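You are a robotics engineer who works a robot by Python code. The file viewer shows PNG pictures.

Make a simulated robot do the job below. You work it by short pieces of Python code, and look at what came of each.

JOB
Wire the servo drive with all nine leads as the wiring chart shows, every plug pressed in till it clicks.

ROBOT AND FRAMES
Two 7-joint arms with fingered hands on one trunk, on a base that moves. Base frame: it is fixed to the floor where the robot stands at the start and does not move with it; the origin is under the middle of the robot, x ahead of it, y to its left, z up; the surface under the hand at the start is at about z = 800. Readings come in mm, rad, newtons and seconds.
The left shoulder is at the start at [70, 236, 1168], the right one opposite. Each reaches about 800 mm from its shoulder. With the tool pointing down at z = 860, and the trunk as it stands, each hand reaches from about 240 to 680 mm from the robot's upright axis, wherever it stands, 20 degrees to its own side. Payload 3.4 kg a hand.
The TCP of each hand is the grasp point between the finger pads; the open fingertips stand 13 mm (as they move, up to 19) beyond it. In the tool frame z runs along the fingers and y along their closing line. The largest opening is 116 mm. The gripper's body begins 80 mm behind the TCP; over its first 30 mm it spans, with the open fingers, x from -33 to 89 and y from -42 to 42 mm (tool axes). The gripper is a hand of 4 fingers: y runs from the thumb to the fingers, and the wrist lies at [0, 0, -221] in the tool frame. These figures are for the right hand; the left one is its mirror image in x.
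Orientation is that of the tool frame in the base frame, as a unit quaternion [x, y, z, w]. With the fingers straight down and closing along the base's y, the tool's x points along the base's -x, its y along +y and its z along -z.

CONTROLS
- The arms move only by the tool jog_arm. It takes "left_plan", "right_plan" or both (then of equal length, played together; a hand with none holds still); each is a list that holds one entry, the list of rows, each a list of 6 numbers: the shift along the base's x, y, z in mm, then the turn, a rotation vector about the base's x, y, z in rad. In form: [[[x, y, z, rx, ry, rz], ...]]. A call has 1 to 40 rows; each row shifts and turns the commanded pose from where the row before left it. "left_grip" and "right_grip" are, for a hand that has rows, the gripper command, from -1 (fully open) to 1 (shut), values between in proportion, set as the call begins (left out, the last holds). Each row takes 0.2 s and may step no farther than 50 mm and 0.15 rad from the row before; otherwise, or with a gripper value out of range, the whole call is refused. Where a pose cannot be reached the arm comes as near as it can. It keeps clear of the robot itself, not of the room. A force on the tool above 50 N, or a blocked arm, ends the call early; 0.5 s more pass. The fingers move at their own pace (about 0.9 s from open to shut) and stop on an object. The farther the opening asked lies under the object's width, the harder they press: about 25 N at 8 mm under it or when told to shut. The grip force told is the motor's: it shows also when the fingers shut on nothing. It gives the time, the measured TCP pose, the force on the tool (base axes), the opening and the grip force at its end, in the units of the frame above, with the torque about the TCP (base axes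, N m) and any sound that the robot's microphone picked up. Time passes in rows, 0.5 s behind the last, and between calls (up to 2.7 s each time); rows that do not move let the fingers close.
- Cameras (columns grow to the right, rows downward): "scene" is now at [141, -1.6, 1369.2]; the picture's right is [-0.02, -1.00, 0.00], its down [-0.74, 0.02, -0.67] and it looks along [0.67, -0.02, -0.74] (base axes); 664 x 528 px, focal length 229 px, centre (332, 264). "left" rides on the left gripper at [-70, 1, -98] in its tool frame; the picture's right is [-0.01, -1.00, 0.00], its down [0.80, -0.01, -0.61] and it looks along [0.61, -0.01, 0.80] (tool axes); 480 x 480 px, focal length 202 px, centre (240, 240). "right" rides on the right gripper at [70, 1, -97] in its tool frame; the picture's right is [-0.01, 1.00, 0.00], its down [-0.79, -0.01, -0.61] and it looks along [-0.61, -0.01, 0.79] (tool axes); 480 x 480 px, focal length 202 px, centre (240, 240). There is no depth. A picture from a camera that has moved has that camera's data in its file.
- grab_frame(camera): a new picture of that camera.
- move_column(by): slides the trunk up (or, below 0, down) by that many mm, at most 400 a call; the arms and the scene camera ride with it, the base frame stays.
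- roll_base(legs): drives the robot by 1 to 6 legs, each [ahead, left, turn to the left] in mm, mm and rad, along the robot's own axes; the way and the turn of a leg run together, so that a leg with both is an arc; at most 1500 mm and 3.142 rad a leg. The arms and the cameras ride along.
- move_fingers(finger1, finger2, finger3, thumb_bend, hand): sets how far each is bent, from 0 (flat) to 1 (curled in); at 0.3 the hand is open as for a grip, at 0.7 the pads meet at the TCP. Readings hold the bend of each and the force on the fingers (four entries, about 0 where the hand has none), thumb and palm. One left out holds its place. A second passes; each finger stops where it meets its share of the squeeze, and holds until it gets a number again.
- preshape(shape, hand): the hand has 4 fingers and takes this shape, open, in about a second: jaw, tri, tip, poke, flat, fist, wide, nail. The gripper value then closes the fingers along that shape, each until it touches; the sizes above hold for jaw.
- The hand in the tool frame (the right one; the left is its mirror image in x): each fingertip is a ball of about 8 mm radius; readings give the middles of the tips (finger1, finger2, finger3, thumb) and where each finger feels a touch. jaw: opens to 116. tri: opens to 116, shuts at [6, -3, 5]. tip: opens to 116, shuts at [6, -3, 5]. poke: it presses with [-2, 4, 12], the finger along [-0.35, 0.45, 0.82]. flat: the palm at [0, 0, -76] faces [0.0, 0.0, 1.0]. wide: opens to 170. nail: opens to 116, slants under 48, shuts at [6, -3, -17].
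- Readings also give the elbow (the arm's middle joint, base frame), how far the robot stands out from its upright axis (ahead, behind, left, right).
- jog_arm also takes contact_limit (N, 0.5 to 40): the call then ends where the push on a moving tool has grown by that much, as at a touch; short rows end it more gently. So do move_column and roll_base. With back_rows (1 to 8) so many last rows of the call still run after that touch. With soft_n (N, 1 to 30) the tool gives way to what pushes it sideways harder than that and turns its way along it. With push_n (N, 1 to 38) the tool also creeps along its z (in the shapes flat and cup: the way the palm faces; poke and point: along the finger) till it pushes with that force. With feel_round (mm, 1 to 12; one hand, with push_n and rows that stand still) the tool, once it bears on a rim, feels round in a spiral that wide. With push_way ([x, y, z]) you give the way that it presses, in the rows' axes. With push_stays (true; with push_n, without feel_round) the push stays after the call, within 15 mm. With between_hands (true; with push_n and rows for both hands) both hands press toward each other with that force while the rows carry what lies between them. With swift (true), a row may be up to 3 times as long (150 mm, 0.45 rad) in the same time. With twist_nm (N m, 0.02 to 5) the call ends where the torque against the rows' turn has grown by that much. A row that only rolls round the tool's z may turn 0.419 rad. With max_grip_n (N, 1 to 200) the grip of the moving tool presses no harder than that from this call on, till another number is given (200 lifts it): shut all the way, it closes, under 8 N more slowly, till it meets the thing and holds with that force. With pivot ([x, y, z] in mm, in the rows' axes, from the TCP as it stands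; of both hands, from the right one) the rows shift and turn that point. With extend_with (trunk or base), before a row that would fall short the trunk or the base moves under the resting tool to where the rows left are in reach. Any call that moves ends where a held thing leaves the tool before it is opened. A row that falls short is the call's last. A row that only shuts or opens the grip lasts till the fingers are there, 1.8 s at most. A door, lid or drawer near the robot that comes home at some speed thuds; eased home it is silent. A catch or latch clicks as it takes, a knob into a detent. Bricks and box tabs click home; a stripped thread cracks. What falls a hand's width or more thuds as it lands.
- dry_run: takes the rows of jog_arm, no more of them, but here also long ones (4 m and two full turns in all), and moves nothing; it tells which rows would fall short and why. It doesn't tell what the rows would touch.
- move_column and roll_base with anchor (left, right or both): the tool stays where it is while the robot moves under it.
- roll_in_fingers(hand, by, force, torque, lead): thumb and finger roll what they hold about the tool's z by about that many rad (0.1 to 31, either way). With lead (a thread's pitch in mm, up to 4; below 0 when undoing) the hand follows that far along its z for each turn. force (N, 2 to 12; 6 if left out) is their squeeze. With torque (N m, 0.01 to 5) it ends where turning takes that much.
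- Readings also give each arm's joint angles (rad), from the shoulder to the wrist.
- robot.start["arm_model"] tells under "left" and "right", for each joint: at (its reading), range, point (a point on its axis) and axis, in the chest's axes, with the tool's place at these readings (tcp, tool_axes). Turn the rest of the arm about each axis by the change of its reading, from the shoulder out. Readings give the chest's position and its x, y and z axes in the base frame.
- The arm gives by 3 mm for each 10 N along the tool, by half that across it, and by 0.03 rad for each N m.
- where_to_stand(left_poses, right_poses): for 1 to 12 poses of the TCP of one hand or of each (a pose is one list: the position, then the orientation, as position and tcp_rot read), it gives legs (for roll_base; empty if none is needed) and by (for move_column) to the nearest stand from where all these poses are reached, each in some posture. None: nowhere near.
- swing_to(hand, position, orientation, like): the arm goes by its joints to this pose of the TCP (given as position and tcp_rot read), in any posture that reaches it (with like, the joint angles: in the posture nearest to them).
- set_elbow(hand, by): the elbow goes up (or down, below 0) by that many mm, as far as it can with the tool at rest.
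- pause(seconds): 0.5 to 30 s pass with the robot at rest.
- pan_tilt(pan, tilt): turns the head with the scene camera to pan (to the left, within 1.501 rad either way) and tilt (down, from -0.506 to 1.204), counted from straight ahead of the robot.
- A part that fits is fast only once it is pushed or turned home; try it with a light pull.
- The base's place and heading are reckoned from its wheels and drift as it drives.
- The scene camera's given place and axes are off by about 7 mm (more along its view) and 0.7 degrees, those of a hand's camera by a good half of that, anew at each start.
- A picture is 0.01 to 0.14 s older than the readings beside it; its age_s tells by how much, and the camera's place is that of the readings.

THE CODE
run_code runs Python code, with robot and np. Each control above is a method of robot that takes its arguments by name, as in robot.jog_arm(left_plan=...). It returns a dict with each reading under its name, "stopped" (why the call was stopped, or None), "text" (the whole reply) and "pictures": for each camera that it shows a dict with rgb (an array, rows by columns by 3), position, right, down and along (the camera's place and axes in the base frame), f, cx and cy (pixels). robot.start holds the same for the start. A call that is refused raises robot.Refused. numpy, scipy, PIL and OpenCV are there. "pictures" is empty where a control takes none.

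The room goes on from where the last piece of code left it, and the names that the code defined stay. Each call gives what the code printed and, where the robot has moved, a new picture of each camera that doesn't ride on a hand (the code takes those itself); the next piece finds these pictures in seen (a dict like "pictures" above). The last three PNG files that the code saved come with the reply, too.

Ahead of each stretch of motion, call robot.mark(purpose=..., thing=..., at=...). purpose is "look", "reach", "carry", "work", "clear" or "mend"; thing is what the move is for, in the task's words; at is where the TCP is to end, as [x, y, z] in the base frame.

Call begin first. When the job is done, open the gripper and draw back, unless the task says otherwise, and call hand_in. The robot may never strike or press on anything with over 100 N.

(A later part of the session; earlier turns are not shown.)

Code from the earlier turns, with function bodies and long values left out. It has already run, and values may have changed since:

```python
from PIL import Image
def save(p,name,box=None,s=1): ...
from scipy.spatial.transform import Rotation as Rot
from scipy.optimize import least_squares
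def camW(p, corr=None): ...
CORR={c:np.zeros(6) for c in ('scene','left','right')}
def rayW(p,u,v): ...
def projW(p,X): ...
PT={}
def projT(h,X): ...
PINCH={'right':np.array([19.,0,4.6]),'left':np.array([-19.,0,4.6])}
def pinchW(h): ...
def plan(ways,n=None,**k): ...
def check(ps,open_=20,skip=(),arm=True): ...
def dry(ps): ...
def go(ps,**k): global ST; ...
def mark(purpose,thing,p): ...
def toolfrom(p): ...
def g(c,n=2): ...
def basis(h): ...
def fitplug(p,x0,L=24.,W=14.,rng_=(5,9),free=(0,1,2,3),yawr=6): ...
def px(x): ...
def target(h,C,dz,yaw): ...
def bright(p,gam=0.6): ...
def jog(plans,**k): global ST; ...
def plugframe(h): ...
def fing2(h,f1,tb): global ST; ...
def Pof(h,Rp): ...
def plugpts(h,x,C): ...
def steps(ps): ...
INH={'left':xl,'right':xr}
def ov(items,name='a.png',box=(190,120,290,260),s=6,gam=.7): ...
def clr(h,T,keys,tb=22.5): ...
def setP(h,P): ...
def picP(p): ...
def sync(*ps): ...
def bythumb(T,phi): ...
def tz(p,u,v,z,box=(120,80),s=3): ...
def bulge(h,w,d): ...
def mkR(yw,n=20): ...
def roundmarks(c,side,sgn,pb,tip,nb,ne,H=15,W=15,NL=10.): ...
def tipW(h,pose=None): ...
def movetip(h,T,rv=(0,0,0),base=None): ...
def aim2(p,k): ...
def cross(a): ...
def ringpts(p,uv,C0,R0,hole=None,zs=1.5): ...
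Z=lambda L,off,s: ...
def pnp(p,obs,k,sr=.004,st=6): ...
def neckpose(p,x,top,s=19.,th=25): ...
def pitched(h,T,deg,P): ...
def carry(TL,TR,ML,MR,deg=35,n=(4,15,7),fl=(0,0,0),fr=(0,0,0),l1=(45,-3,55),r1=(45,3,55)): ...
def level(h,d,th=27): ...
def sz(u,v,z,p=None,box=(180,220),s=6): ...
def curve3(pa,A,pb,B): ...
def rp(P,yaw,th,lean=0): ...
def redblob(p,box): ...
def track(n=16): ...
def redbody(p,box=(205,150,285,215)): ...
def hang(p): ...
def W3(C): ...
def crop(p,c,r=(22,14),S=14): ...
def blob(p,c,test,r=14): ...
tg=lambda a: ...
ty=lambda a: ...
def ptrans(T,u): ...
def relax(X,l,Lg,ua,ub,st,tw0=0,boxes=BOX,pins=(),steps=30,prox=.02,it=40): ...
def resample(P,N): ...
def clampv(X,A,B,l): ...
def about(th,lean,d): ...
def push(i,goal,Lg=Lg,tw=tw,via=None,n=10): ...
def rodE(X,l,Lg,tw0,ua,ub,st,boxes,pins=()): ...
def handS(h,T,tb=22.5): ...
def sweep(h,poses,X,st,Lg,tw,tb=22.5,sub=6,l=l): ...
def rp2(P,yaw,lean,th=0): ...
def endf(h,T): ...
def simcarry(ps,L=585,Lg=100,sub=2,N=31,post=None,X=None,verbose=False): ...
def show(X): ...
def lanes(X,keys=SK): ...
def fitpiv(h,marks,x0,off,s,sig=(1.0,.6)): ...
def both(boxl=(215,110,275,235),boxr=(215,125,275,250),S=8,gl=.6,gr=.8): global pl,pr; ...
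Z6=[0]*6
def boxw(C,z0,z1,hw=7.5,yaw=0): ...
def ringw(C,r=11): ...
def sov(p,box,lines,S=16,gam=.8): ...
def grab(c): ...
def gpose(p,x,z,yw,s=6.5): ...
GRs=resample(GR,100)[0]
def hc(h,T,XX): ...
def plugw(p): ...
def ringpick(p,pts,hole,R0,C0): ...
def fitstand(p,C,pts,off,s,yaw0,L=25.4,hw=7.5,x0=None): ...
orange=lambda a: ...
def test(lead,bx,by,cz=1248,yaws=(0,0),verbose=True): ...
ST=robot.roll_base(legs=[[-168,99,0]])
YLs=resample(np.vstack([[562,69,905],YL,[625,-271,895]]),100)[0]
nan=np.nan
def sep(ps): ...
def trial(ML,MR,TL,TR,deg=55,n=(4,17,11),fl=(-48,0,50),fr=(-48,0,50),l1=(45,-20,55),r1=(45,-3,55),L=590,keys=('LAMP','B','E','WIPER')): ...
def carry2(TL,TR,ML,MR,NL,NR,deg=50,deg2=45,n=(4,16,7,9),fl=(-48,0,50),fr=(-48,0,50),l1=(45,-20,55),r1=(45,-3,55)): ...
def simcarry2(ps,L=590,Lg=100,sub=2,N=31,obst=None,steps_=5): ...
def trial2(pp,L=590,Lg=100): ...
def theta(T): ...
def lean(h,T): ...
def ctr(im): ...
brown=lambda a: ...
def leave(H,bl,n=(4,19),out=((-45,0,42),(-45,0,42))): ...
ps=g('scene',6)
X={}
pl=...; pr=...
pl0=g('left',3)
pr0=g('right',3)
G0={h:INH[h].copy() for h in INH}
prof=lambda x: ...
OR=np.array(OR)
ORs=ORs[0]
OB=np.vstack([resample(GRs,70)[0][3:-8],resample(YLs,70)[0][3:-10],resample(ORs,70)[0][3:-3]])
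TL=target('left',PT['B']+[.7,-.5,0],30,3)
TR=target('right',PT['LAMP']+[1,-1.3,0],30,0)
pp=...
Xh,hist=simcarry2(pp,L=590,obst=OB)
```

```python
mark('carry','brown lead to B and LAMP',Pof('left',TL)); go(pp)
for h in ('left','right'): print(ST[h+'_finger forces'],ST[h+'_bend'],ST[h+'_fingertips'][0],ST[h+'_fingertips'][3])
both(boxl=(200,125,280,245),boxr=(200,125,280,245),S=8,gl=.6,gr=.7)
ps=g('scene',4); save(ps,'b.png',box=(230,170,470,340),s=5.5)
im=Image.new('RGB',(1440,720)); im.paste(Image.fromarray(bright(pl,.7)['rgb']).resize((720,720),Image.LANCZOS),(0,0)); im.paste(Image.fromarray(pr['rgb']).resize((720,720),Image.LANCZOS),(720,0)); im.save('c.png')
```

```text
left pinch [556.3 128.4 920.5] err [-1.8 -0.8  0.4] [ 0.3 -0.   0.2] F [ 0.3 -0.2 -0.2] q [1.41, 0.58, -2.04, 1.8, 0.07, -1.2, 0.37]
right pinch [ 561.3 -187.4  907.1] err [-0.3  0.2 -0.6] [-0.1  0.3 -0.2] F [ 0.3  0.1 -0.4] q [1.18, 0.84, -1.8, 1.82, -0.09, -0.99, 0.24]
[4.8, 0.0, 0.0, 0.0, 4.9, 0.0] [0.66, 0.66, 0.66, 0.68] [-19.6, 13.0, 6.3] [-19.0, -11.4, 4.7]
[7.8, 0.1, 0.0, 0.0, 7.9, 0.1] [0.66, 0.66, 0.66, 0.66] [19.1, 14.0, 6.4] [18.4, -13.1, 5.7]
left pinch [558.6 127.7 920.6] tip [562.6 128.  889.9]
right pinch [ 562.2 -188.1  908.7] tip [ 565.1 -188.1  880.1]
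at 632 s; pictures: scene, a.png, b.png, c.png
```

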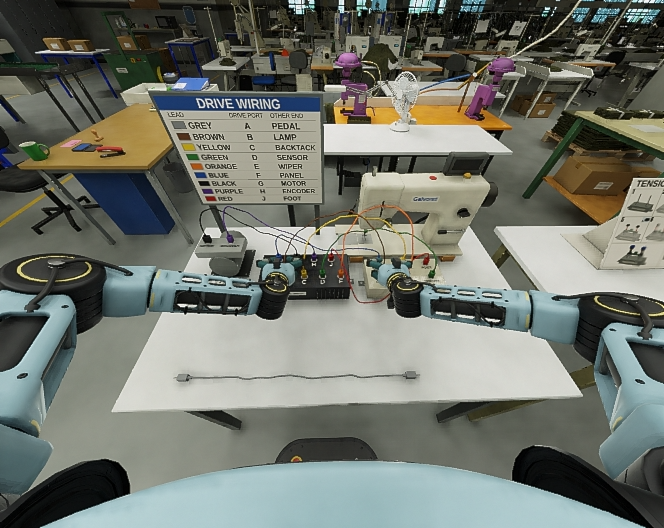

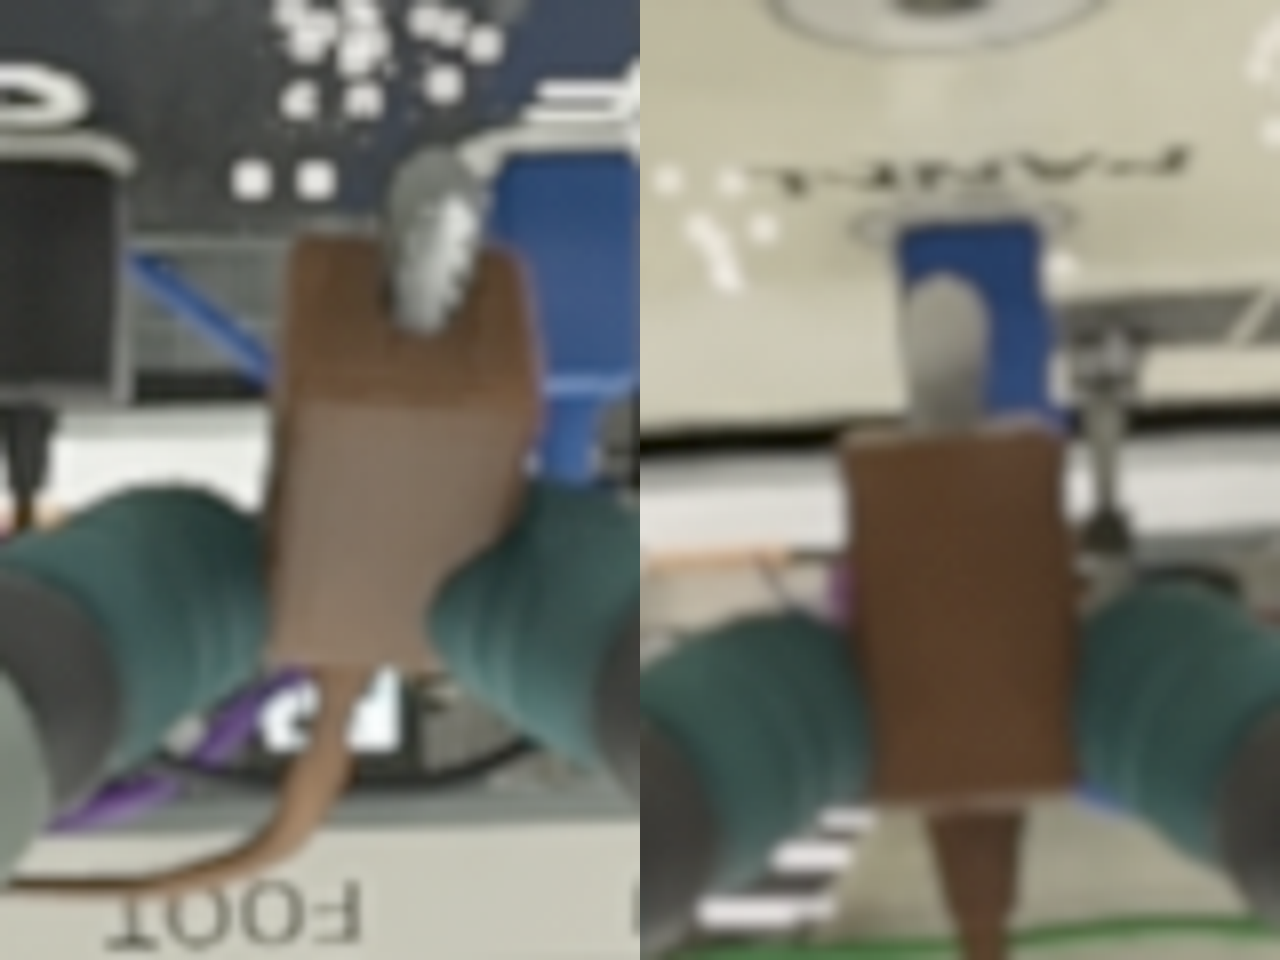

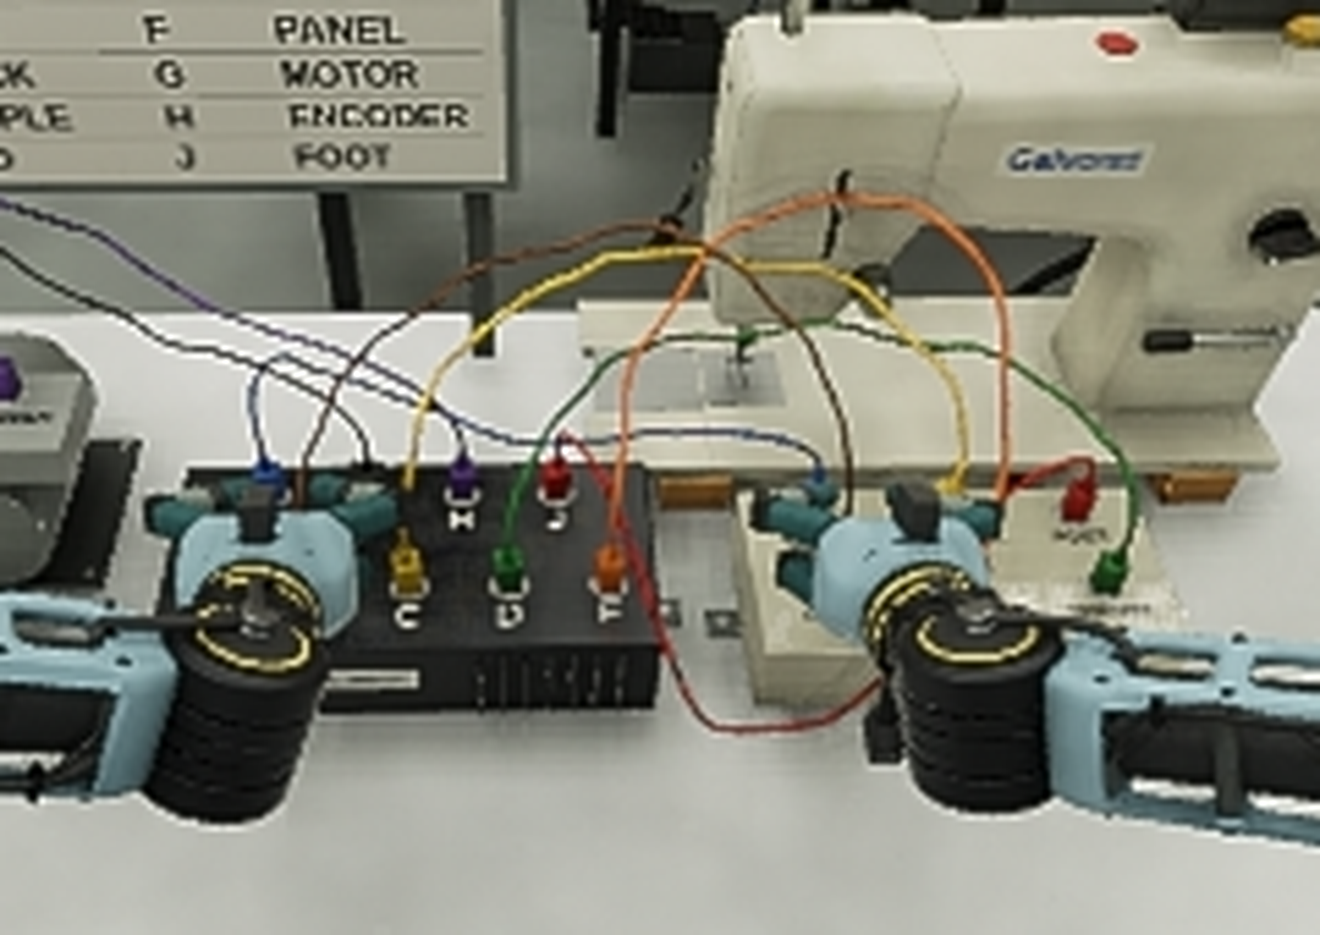

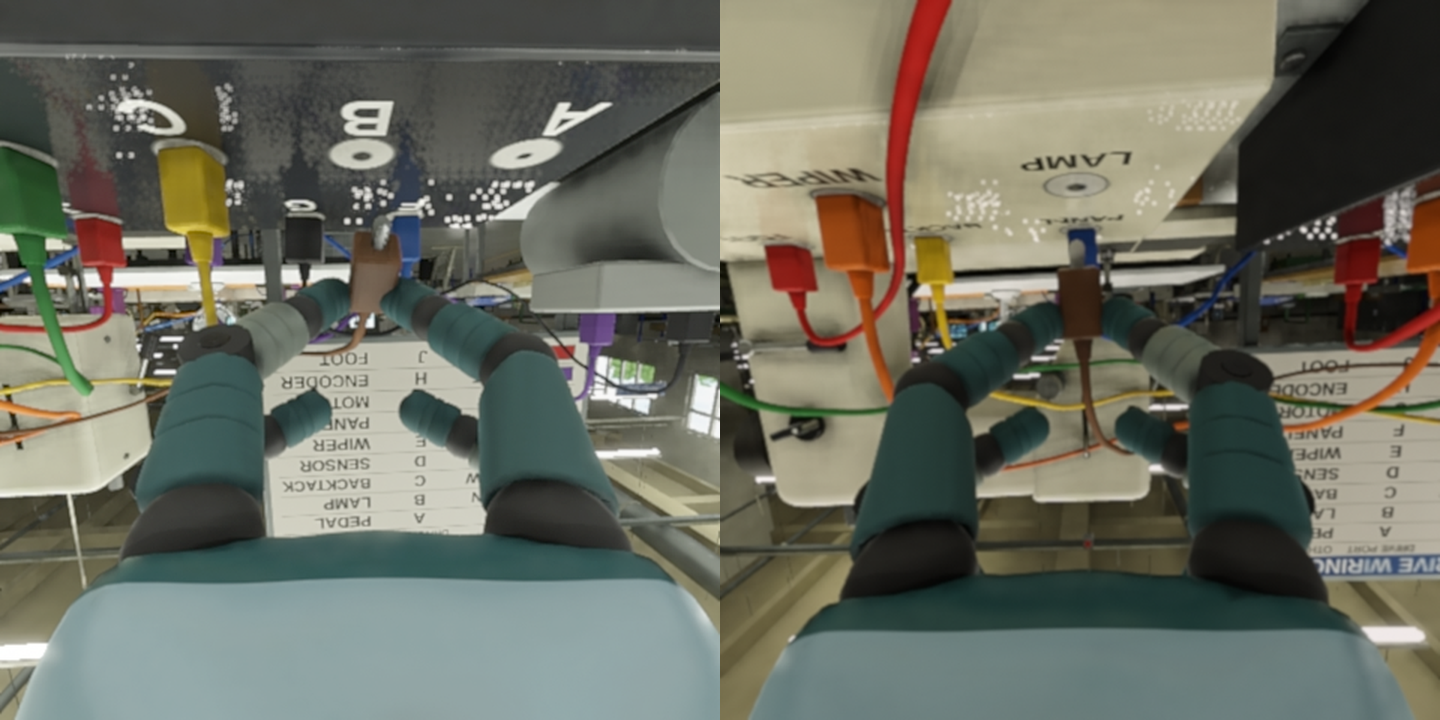

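```python
sync(pl,pr)
mk=[((12.7,-7.5,0),(292,402)),((12.7,7.5,0),(542,412)),((-12.7,-7.5,0),(266,668)),((12.7,-7.5,-15),(288,234)),((12.7,7.5,-15),(522,246)),((12.7,0,-7.5),(418,nan)),((21.5,0,-7.5),(438,nan)),((-12.7,5,0),(nan,672)),((-22,0,-7.5),(335,nan))]
x0=G0['left'].copy(); x0[4]=-.8
def fitfree(h,marks,x0,off,s):
    C=np.array([m[0] for m in marks],float); U=np.array([m[1] for m in marks],float)/s+off
    def f(x):
        e=(projT(h,plugpts(h,x,C))-U); e[np.isnan(e)]=0; return e.ravel()/.5
    r_=least_squares(f,x0); x=r_.x
    Rr=Rot.from_rotvec([0,0,x[3]]).as_matrix()@Rot.from_rotvec([0,x[4],0]).as_matrix()@Rot.from_rotvec([x[5],0,0]).as_matrix()
    tips=[np.array(ST[h+'_fingertips'][i]) for i in (0,3)]
    print(h,px(x),'roll %.1f'%np.degrees(x[5]),'res',(r_.fun*.5).round(1).tolist()); print(' tips in plug frame',[(Rr.T@(basis(h).T@(t-PINCH[h])-x[:3])).round(1) for t in tips]); return x
xl=fitfree('left',mk,x0,(200,125),8); INH['left']=xl
INH['right']=fitpiv('right',roundmarks([(200,446),(424,432),(436,800),(226,810)],None,1,311,(303,272),336,345),G0['right'],(200,125),8)
for p in (pl,pr):
    h=p['cam']; T=toolfrom(p); print(h,'tip',tipW(h,T),'lean',lean(h,T),'pinch',picP(p),'theta',theta(T))
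ov([(pl,INH['left'],(25.4,15,15),10),(pr,INH['right'],(25.4,15,15),10)],box=(200,125,280,245),s=8,gam=.6)
aL=aim2(pl,'B'); aR=aim2(pr,'LAMP')
```

```text
left [s 3.0 lat 2.1 top 4.8 yaw 10.2 pitch -48.2] roll -10.2 res [0.6, -0.2, 0.3, 0.3, -0.6, -0.1, 0.0, -0.4, -0.4, 0.2, -0.7, 0.0, 0.0, 0.0, 0.0, 0.1, 0.8, 0.0]
 tips in plug frame [array([ -7.4, -14.1,  -3.4]), array([-4.4, 10. , -0.6])]
right [s 5.5 lat -0.0 top 4.3 yaw -3.0 pitch -9.7] roll 2.3 res [-0.7, -0.3, 0.2, -0.4, 0.4, 0.6, 0.1, 0.6, 0.1, 0.0, 0.1, -0.3, 0.1, 0.0, -0.4, 0.0]
left tip [540.6 131.5 897.9] lean [-51.1   5. ] pinch [558.6 127.7 920.6] theta 27.410949590850148
right tip [ 559.8 -187.9  879.7] lean [-12.9  -0.8] pinch [ 562.2 -188.1  908.7] theta 28.108676234278906
left B ring [564.3 127.2 869.4] r 11.18 by size [561.8 127.  870.5] map [561.4 129.8 869.4] 
   tip [540.6 131.5 897.9] lean [-44.6   5. ] pinch [558.6 127.7 920.6] cam [443.9 118.7 923.7]
right LAMP ring [ 559.4 -185.8  859. ] r 11.16 by size [ 559.8 -185.8  858.9] map [ 563.8 -186.3  859. ] 
   tip [ 559.8 -187.9  879.7] lean [-12.8  -0.8] pinch [ 562.2 -188.1  908.7] cam [ 446.6 -185.9  905.5]
at 632 s; pictures: a.png
```

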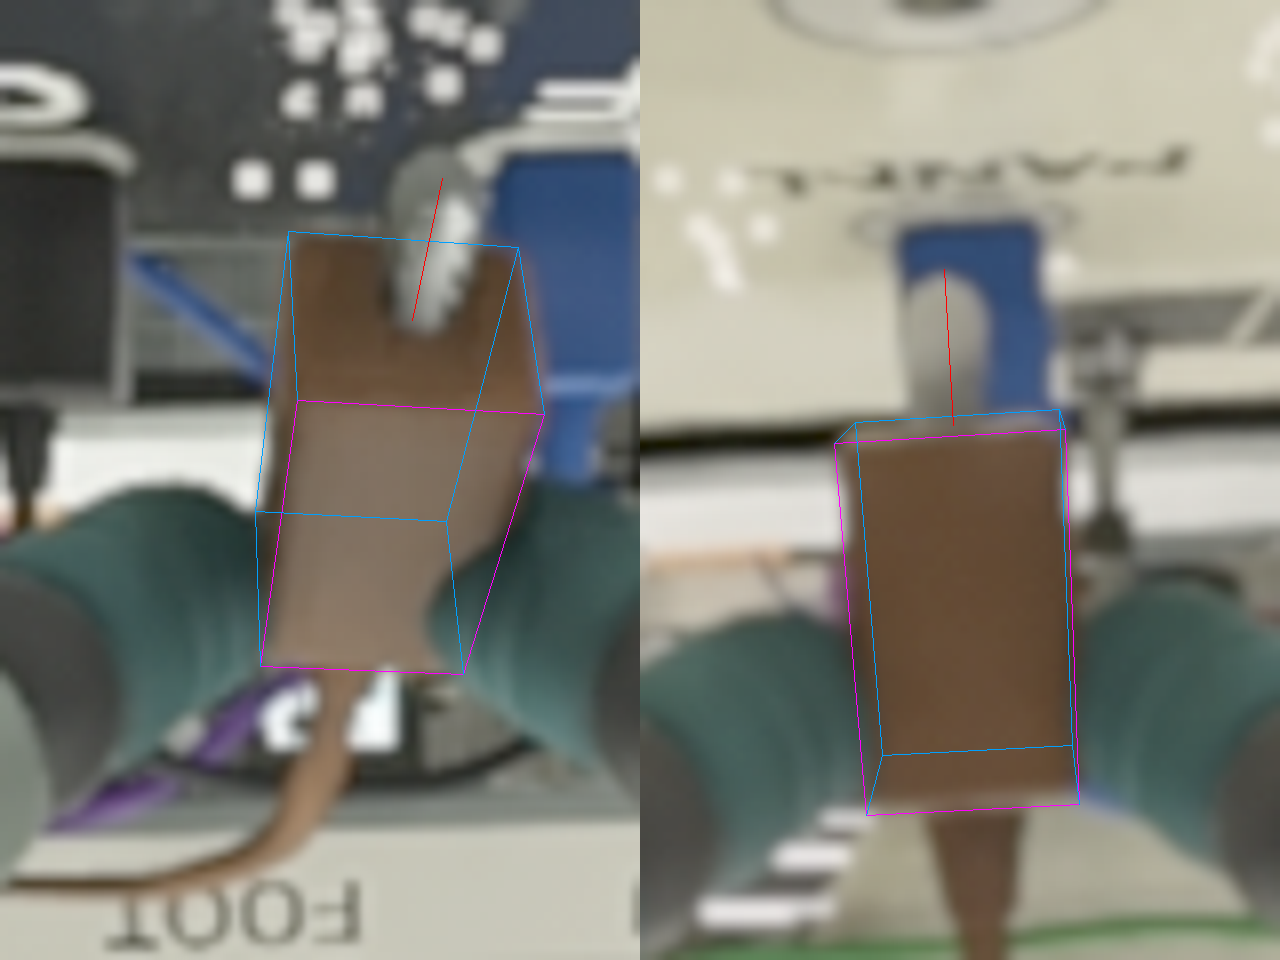

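```python
I=Image.new('RGB',(1440,1120))
I.paste(Image.fromarray(bright(pr,.8)['rgb']).crop((20,100,320,230)).resize((1440,624),Image.BICUBIC),(0,0))
I.paste(Image.fromarray(bright(pl,.7)['rgb']).crop((90,84,390,184)).resize((1440,480),Image.BICUBIC),(0,636)); I.save('a.png')
print(np.array(ST['left_finger forces']),ST['time'])
```

```text
[4.8 0.  0.  0.  4.9 0. ] 631.9
at 632 s; pictures: a.png
```

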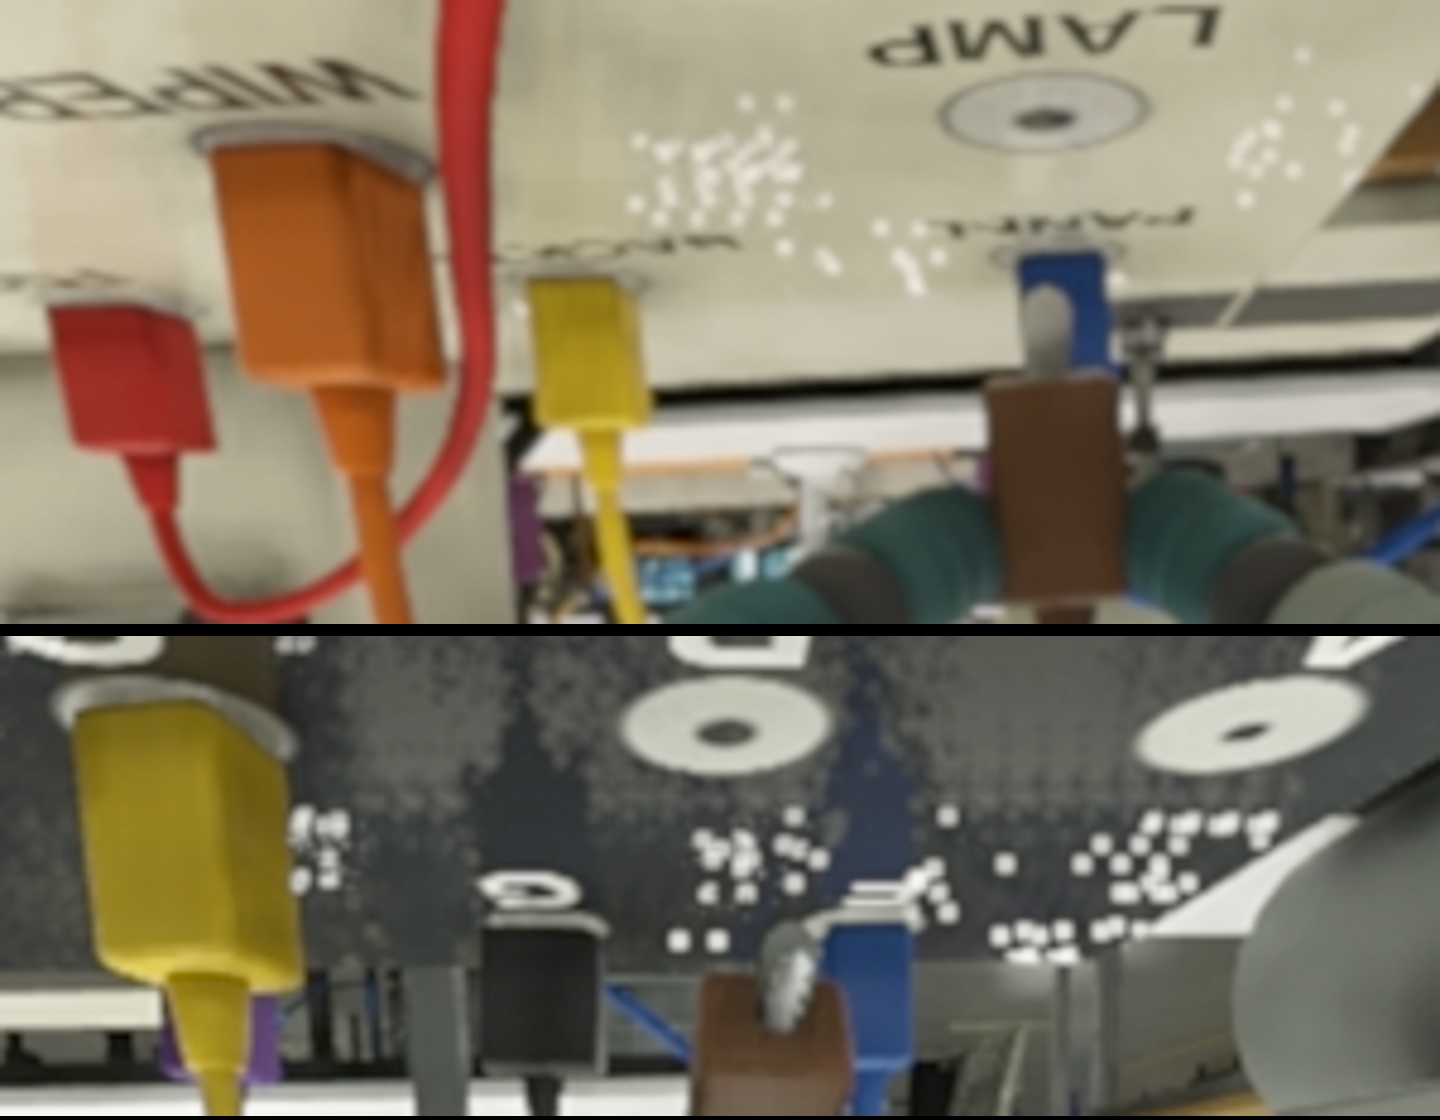

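```python
for k in ('WIPER','BACKTACK','C','D','E'): PT['n'+k]=PT[k]+[0,0,35.]
for k in ('SENSOR','FOOT','PANEL'): PT['n'+k]=PT[k]+[0,0,35.]
zr=lambda u,v:Z([(u,v)],(20,100),4.8)[0]; zl=lambda u,v:Z([(u,v-636)],(90,84),4.8)[0]
CLa=pnp(pr,{'LAMP':zr(1047,119),'nWIPER':zr(362,468),'nFOOT':zr(159,506),'nBACKTACK':zr(603,484),'PANEL':zr(1058,258)},'LAMP')
CB=pnp(pl,{'B':zl(725,732),'A':zl(1246,732),'nC':zl(222,1096),'G':zl(540,932)},'B')
CB2=pnp(pl,{'B':zl(725,732),'A':zl(1246,732)},'B')
```

```text
right shift [ 1.6 -1.8  1.7] [-0.  -0.   0.3] sd [0.6 0.5 0.6] res [-0.7  0.   1.2  0.1 -1.5 -0.2  0.7  0.   0.2 -0. ] -> LAMP [ 565.5 -187.4  860.8] offset [  5.7   0.5 -18.9]
left shift [ 1.8 -2.   2.6] [-0.8  0.3 -0. ] sd [0.5 0.6 0.5] res [ 0.1  3.   1.   0.2 -1.7 -4.6  0.8  1.5] -> B [562.9 127.  871.1] offset [ 22.3  -4.5 -26.8]
left shift [ 2.1 -2.7  0.5] [ 0. -0. -0.] sd [1.1 0.6 0.7] res [-0.   0.1  0.  -0.1] -> B [563.5 127.1 869.9] offset [ 22.9  -4.5 -28.1]
at 632 s; pictures: none, as the robot has not moved
```

```python
dl=pinchW('left')-picP(pl); dr=pinchW('right')-picP(pr)
CBw=np.array([563.1,127.05,870.2])+dl; CLw=np.array([565.2,-187.5,860.3])+dr
TR=movetip('right',CLw+[0,0,5.5],rv=(.8,-7.6,0))
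T_=movetip('left',CBw,rv=(0,-3,0)); n=T_[0]@plugframe('left')[0][:,0]
TL=movetip('left',CBw+[0,0,2.4+3.5]+2.4*n,rv=(0,-3,0))
print(theta(TL),theta(TR),lean('left',TL),lean('right',TR),Pof('left',TL),Pof('right',TR))
pp=plan({'left':[TL],'right':[TR]},n=5); check(pp,open_=14); print(clr('left',TL,['pC','pF','drive'],14),clr('right',TR,['mach','pWIPER','pPANEL','drive'],14))
mark('carry','brown lead to B and LAMP',Pof('left',TL)); go(pp)
for h in ('left','right'): print(ST[h+'_finger forces'],ST[h+'_bend'],ST[h+'_fingertips'][0],ST[h+'_fingertips'][3])
both(boxl=(206,110,286,230),boxr=(200,120,280,240),S=8,gl=.6,gr=.7)
```

```text
24.531064363759445 20.4130984633758 [-48.2   5.1] [-5.2 -0.1] [577.4 123.6 898.1] [ 563.4 -187.8  894.4]
left 5 rows; clearance (0.7, 'pC', 'fing', 4) margin 0.62 err 0.0 [1.08, 0.57, -1.72, 1.63, -0.15, -1.14, 0.21]
right 5 rows; clearance (26.1, 'mach', 'tip', 4) margin 0.71 err 0.0 [0.92, 0.82, -1.61, 1.74, -0.39, -0.96, 0.3]
[(1.9, 'pC', 'fing'), (46.1, 'pF', 'tip'), (19.7, 'drive', 'tip')] [(26.1, 'mach', 'tip'), (37.8, 'pWIPER', 'prox'), (44.3, 'pPANEL', 'tip'), (64.1, 'drive', 'prox')]
left pinch [577.2 125.  897.9] err [-0.3  1.4 -0.1] [-0.  -0.3 -0. ] F [0.2 0.  0.4] q [1.34, 0.5, -2.06, 1.64, -0.03, -1.16, 0.45]
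right pinch [ 563.  -187.   893.2] err [-0.4  0.7 -1.2] [0.3 0.1 0. ] F [ 0.2  0.1 -0.6] q [1.08, 0.81, -1.8, 1.76, -0.36, -1.01, 0.41]
[5.0, 0.0, 0.0, 0.0, 5.0, 0.0] [0.66, 0.66, 0.66, 0.68] [-19.6, 13.0, 6.3] [-19.0, -11.4, 4.7]
[7.9, 0.0, 0.1, 0.0, 7.8, 0.1] [0.66, 0.66, 0.66, 0.66] [19.1, 14.0, 6.4] [18.4, -13.1, 5.7]
left pinch [577.2 124.3 897.7] tip [560.6 128.1 874. ]
right pinch [ 563.6 -188.7  893.4] tip [ 565.  -188.1  864.3]
at 634 s; pictures: scene, a.png
```

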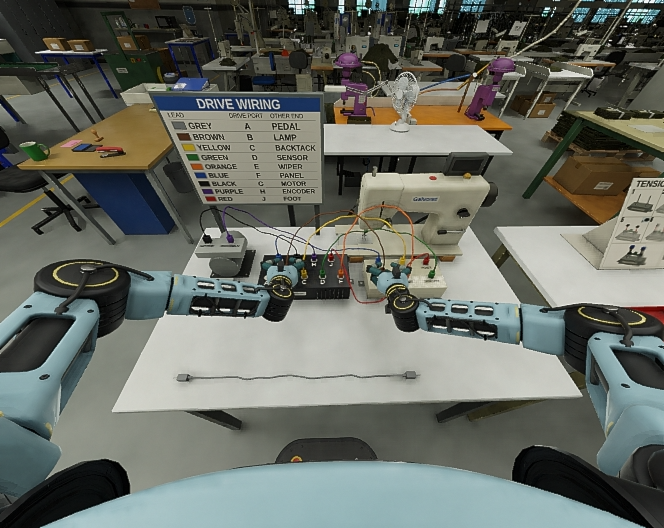

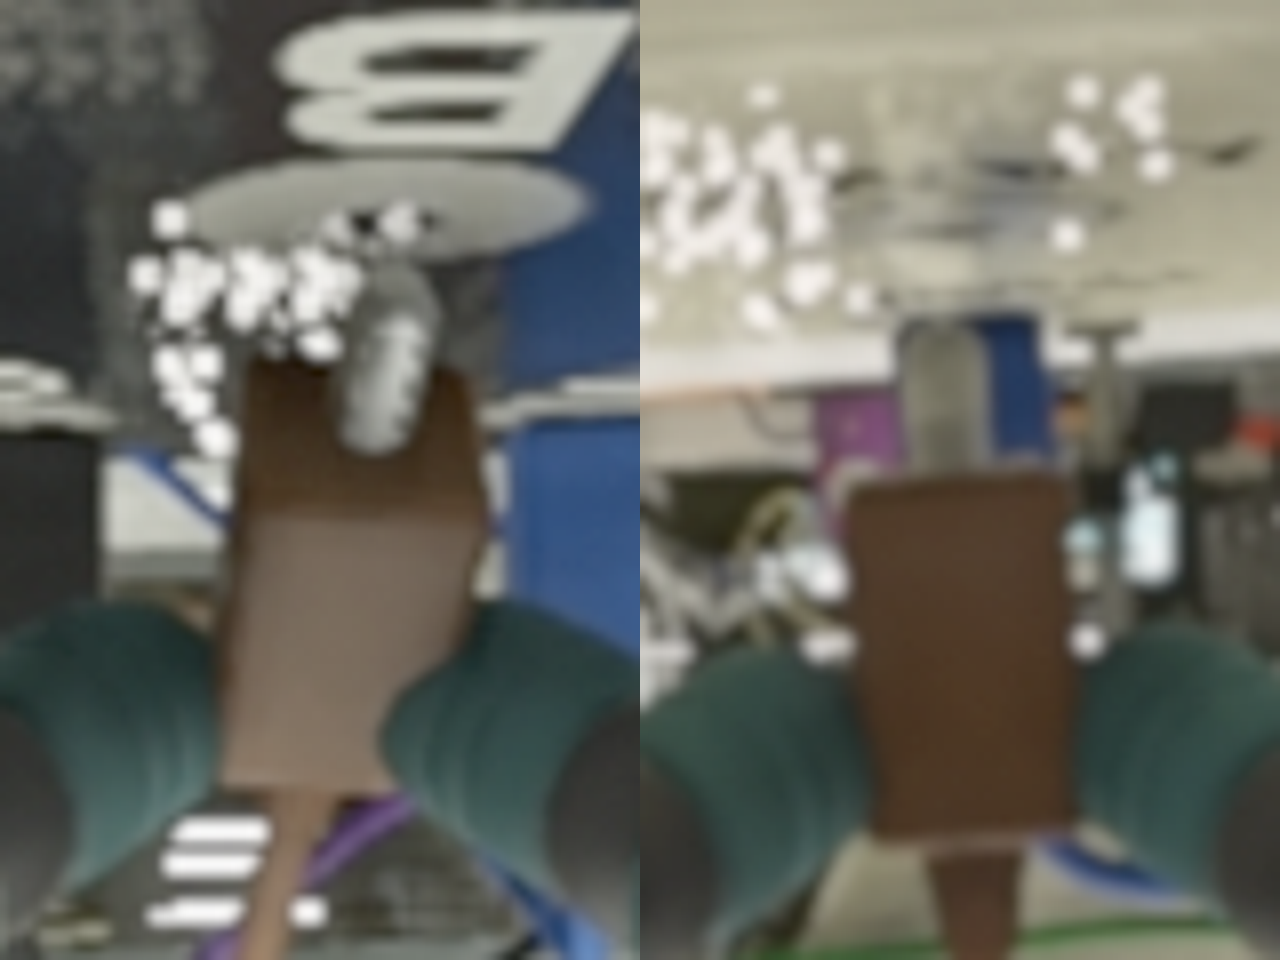

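```python
sync(pl,pr)
mk=[((12.7,-7.5,0),(245,520)),((12.7,7.5,0),(494,530)),((-12.7,-7.5,0),(219,788)),((12.7,-7.5,-15),(243,353)),((12.7,7.5,-15),(474,366)),((12.7,0,-7.5),(371,nan)),((20.3,0,-7.5),(391,306)),((-12.7,5,0),(nan,792)),((-22,0,-7.5),(292,nan))]
INH['left']=fitfree('left',mk,INH['left'],(206,110),8)
INH['right']=fitpiv('right',roundmarks([(203,488),(426,474),(438,838),(228,848)],None,1,310,(303,314),334,338),G0['right'],(200,120),8)
T=toolfrom(pl); n=T[0]@plugframe('left')[0][:,0]; ballL=tipW('left',T)-2.4*n; print('ball',ballL,lean('left',T)); print('right tip',tipW('right',toolfrom(pr)),lean('right',toolfrom(pr)))
pl7=g('left',10); pr7=g('right',14)
I=Image.new('RGB',(1440,1240))
I.paste(Image.fromarray(bright(pr7,.9)['rgb']).crop((20,130,320,250)).resize((1440,576),Image.BICUBIC),(0,0))
I.paste(Image.fromarray(bright(pl7,.7)['rgb']).crop((90,105,420,255)).resize((1440,655),Image.BICUBIC),(0,585)); I.save('a.png')
ctr(sov(pr7,(205,132,275,168),[],S=18,gam=1)).save('b.png')
```

```text
left [s 3.1 lat 2.1 top 6.1 yaw 9.4 pitch -46.8] roll -9.1 res [0.5, -1.1, 0.7, -0.5, -0.6, 0.1, -0.2, -0.9, -0.0, -0.4, -0.5, 0.0, -0.4, 2.2, 0.0, 0.5, 0.6, 0.0]
 tips in plug frame [array([ -8.3, -14.1,  -4.2]), array([-5.6, 10. , -1.6])]
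right [s 5.4 lat 0.2 top 4.1 yaw -2.6 pitch -10.3] roll -0.4 res [-0.6, -0.4, 0.4, -0.4, 0.2, 0.7, 0.0, 1.0, 0.1, 0.0, 0.1, -0.5, -0.1, 0.0, -0.0, 0.0]
ball [561.5 127.9 875.2] [-46.5   4.6]
right tip [ 565.  -188.2  864.4] [-6.   0.4]
at 634 s; pictures: a.png, b.png
```

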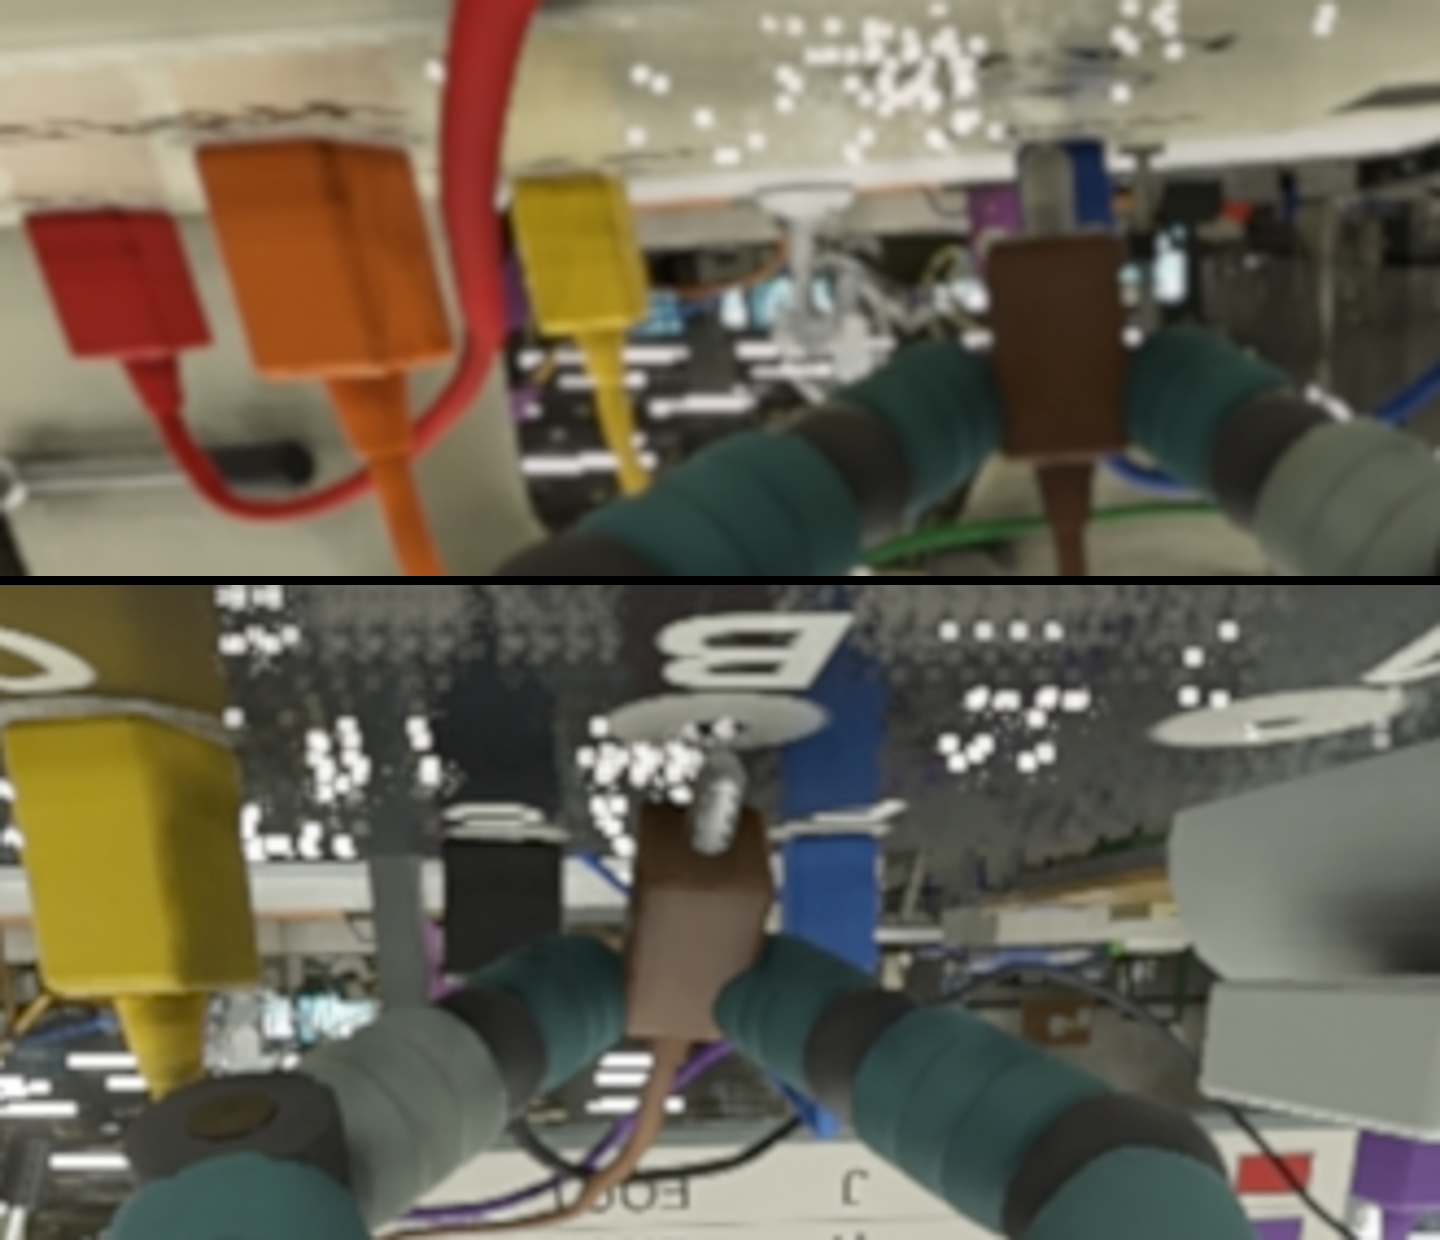

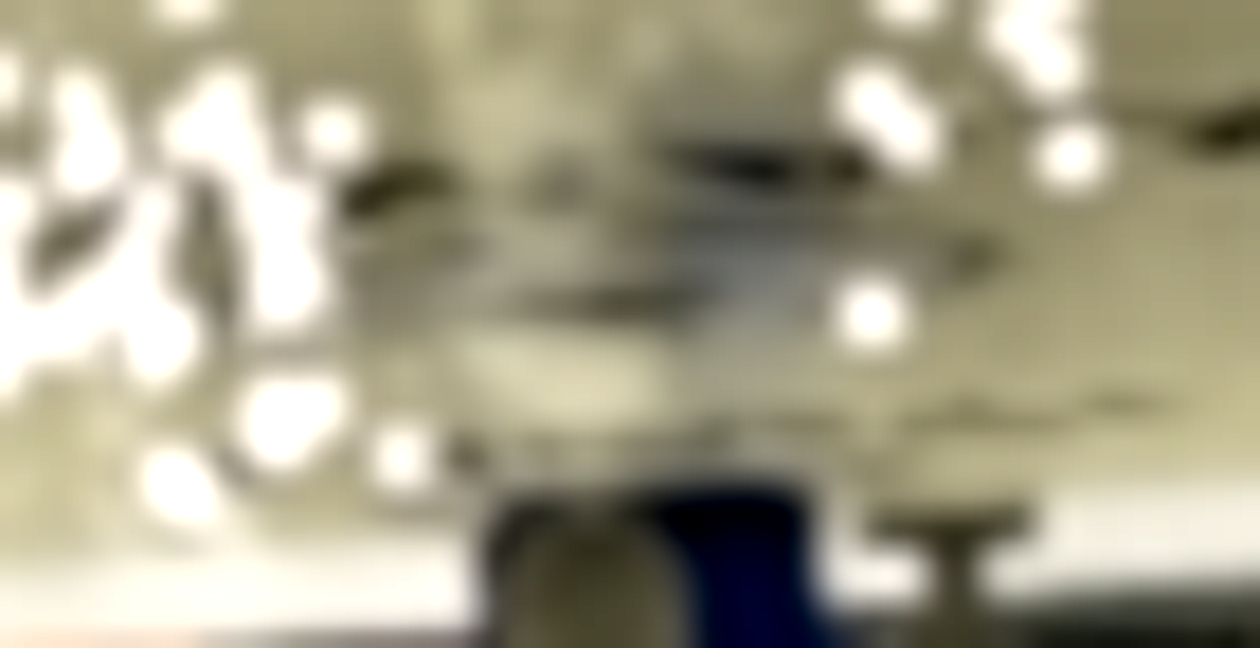

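```python
zr=lambda u,v:Z([(u,v)],(20,130),4.8)[0]; zl=lambda u,v:Z([(u,v-585)],(90,105),1440/330)[0]
CLa=pnp(pr7,{'LAMP':(239.2,148.8),'nWIPER':zr(385,450),'nFOOT':zr(166,410),'nBACKTACK':zr(606,388)},'LAMP')
CB=pnp(pl7,{'B':(253.9,137.6),'A':zl(1281,723)},'B'); print('hole-ball',CB-ballL)
# ball's distance from its apparent width
sov(pl7,(240,132,270,172),[],S=24,gam=.7).save('a.png')
Rc,tc=camW(pl7,CORR['left']); print('depth ball',(ballL-tc)@Rc[:,2],'hole',(CB-tc)@Rc[:,2],projW(pl7,ballL))
```

```text
right shift [ 2.1 -1.7  0.4] [-0.2 -0.2  0.3] sd [0.8 0.5 0.5] res [-0.4  1.2  0.6 -0.  -1.7  0.6  1.5 -2. ] -> LAMP [ 565.9 -187.4  859.8] offset [ 0.9  0.8 -4.5]
left shift [-0.8 -2.3  0.7] [ 0. -0. -0.] sd [0.9 0.6 0.5] res [ 0.   0.1 -0.  -0.1] -> B [560.6 127.5 870. ] offset [ 0.9 -0.5 -3.5]
hole-ball [-0.9 -0.3 -5.2]
depth ball 92.65853538398606 hole 90.64600263178167 [254.5 150.5]
at 634 s; pictures: a.png
```

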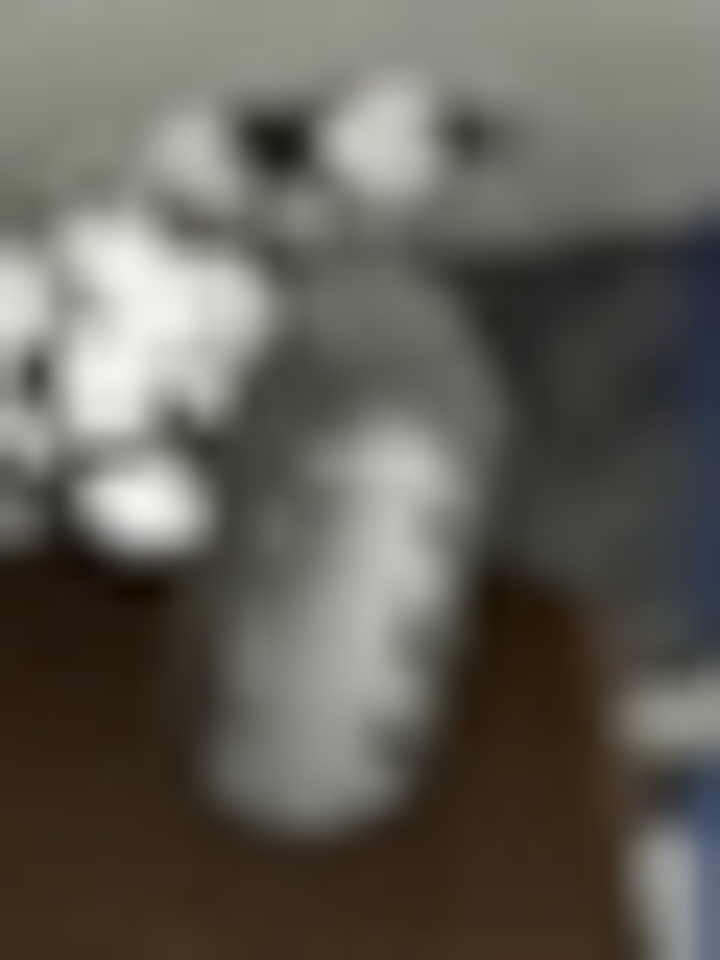

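```python
mark('work','brown plugs into B and LAMP',pinchW('left')+[0,-.7,-3.7])
jog({'left':[[0,-.4,-.6],[0,-.3,-.6]]+[[0,0,-.5]]*5+[Z6]*2,'right':[[.5,.5,-2],[.3,.3,-1.6]]+[[0,0,-.65]]*5+[Z6]*2},contact_limit=2); print(ST['stopped'])
for h in ('left','right'): print(ST[h+'_fingertips'][0],ST[h+'_fingertips'][3])
both(boxl=(206,110,286,230),boxr=(200,120,280,240),S=8,gl=.6,gr=.7)
```

```text
left pinch [577.6 123.  893.3] F [0.4 0.7 0.9] mean [0.  0.2 0.4] M [0.02, -0.04, -0.01] fing 4.9 5.3
right pinch [ 564.4 -184.5  887.6] F [0.7 0.6 0. ] mean [0.4 0.9 0.5] M [0.03, 0.02, 0.02] fing 6.9 6.7
None
[-18.9, 11.8, 6.7] [-19.0, -11.4, 4.7]
[18.3, 12.4, 5.3] [17.7, -11.4, 4.0]
left pinch [578.7 122.5 894.2] tip [561.3 126.3 870.1]
right pinch [ 562.  -187.1  887.5] tip [ 563.5 -186.6  858.5]
at 637 s; pictures: scene, a.png
```

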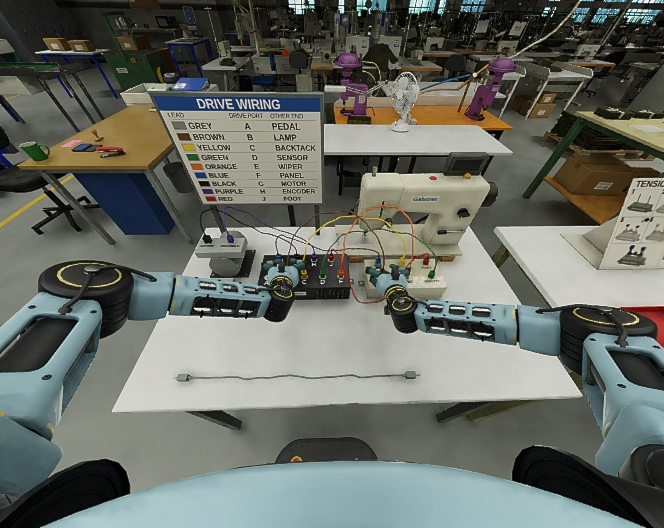

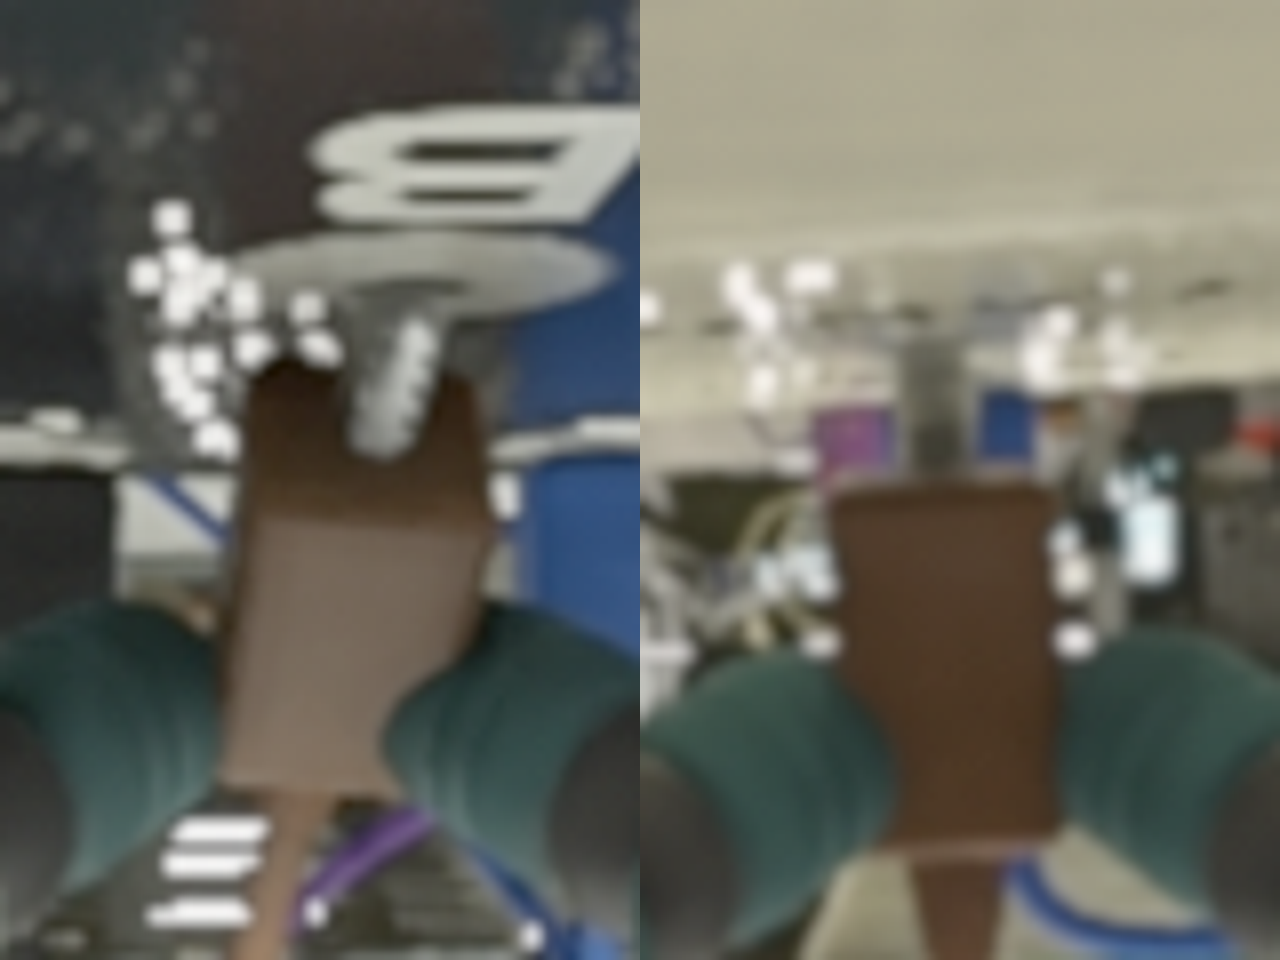

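```python
def arc(p0,p1,n,r=28.,sink=1.,dy=0.):
    a=np.radians(np.linspace(p0,p1,n+1)); P=np.stack([r*np.sin(a),np.linspace(0,dy,n+1),r*np.cos(a)-np.linspace(0,sink,n+1)],1); return np.diff(P,axis=0).tolist()
rowsL=[[-.8,.5,-.4]]+arc(36,12,7,sink=.9,dy=1.6)+[Z6]*2
rowsR=[[0,.4,-.4],[0,.3,-.4]]+[[-.1,0,-.35]]*6+[Z6]*2
jog({'left':rowsL,'right':rowsR})
for h in ('left','right'): print(ST[h+'_fingertips'][0],ST[h+'_fingertips'][3])
both(boxl=(206,110,286,230),boxr=(200,120,280,240),S=8,gl=.6,gr=.7)
```

```text
left pinch [566.5 125.6 899. ] F [ 0.8 -0.1 -0.3] mean [ 0.8 -0.5  0.7] M [0.02, -0.04, 0.01] fing 4.9 4.3
right pinch [ 564.5 -185.7  885.2] F [0.1 1.6 0.9] mean [0.2 0.2 1.8] M [0.03, -0.02, -0.04] fing 7.0 7.0
[-18.9, 11.8, 6.7] [-19.0, -11.4, 4.7]
[18.3, 12.4, 5.3] [17.7, -11.4, 4.0]
left pinch [566.4 126.1 897.8] tip [549.  129.9 873.6]
right pinch [ 561.7 -185.6  884.3] tip [ 563.2 -185.   855.2]
at 643 s; pictures: scene, a.png
```

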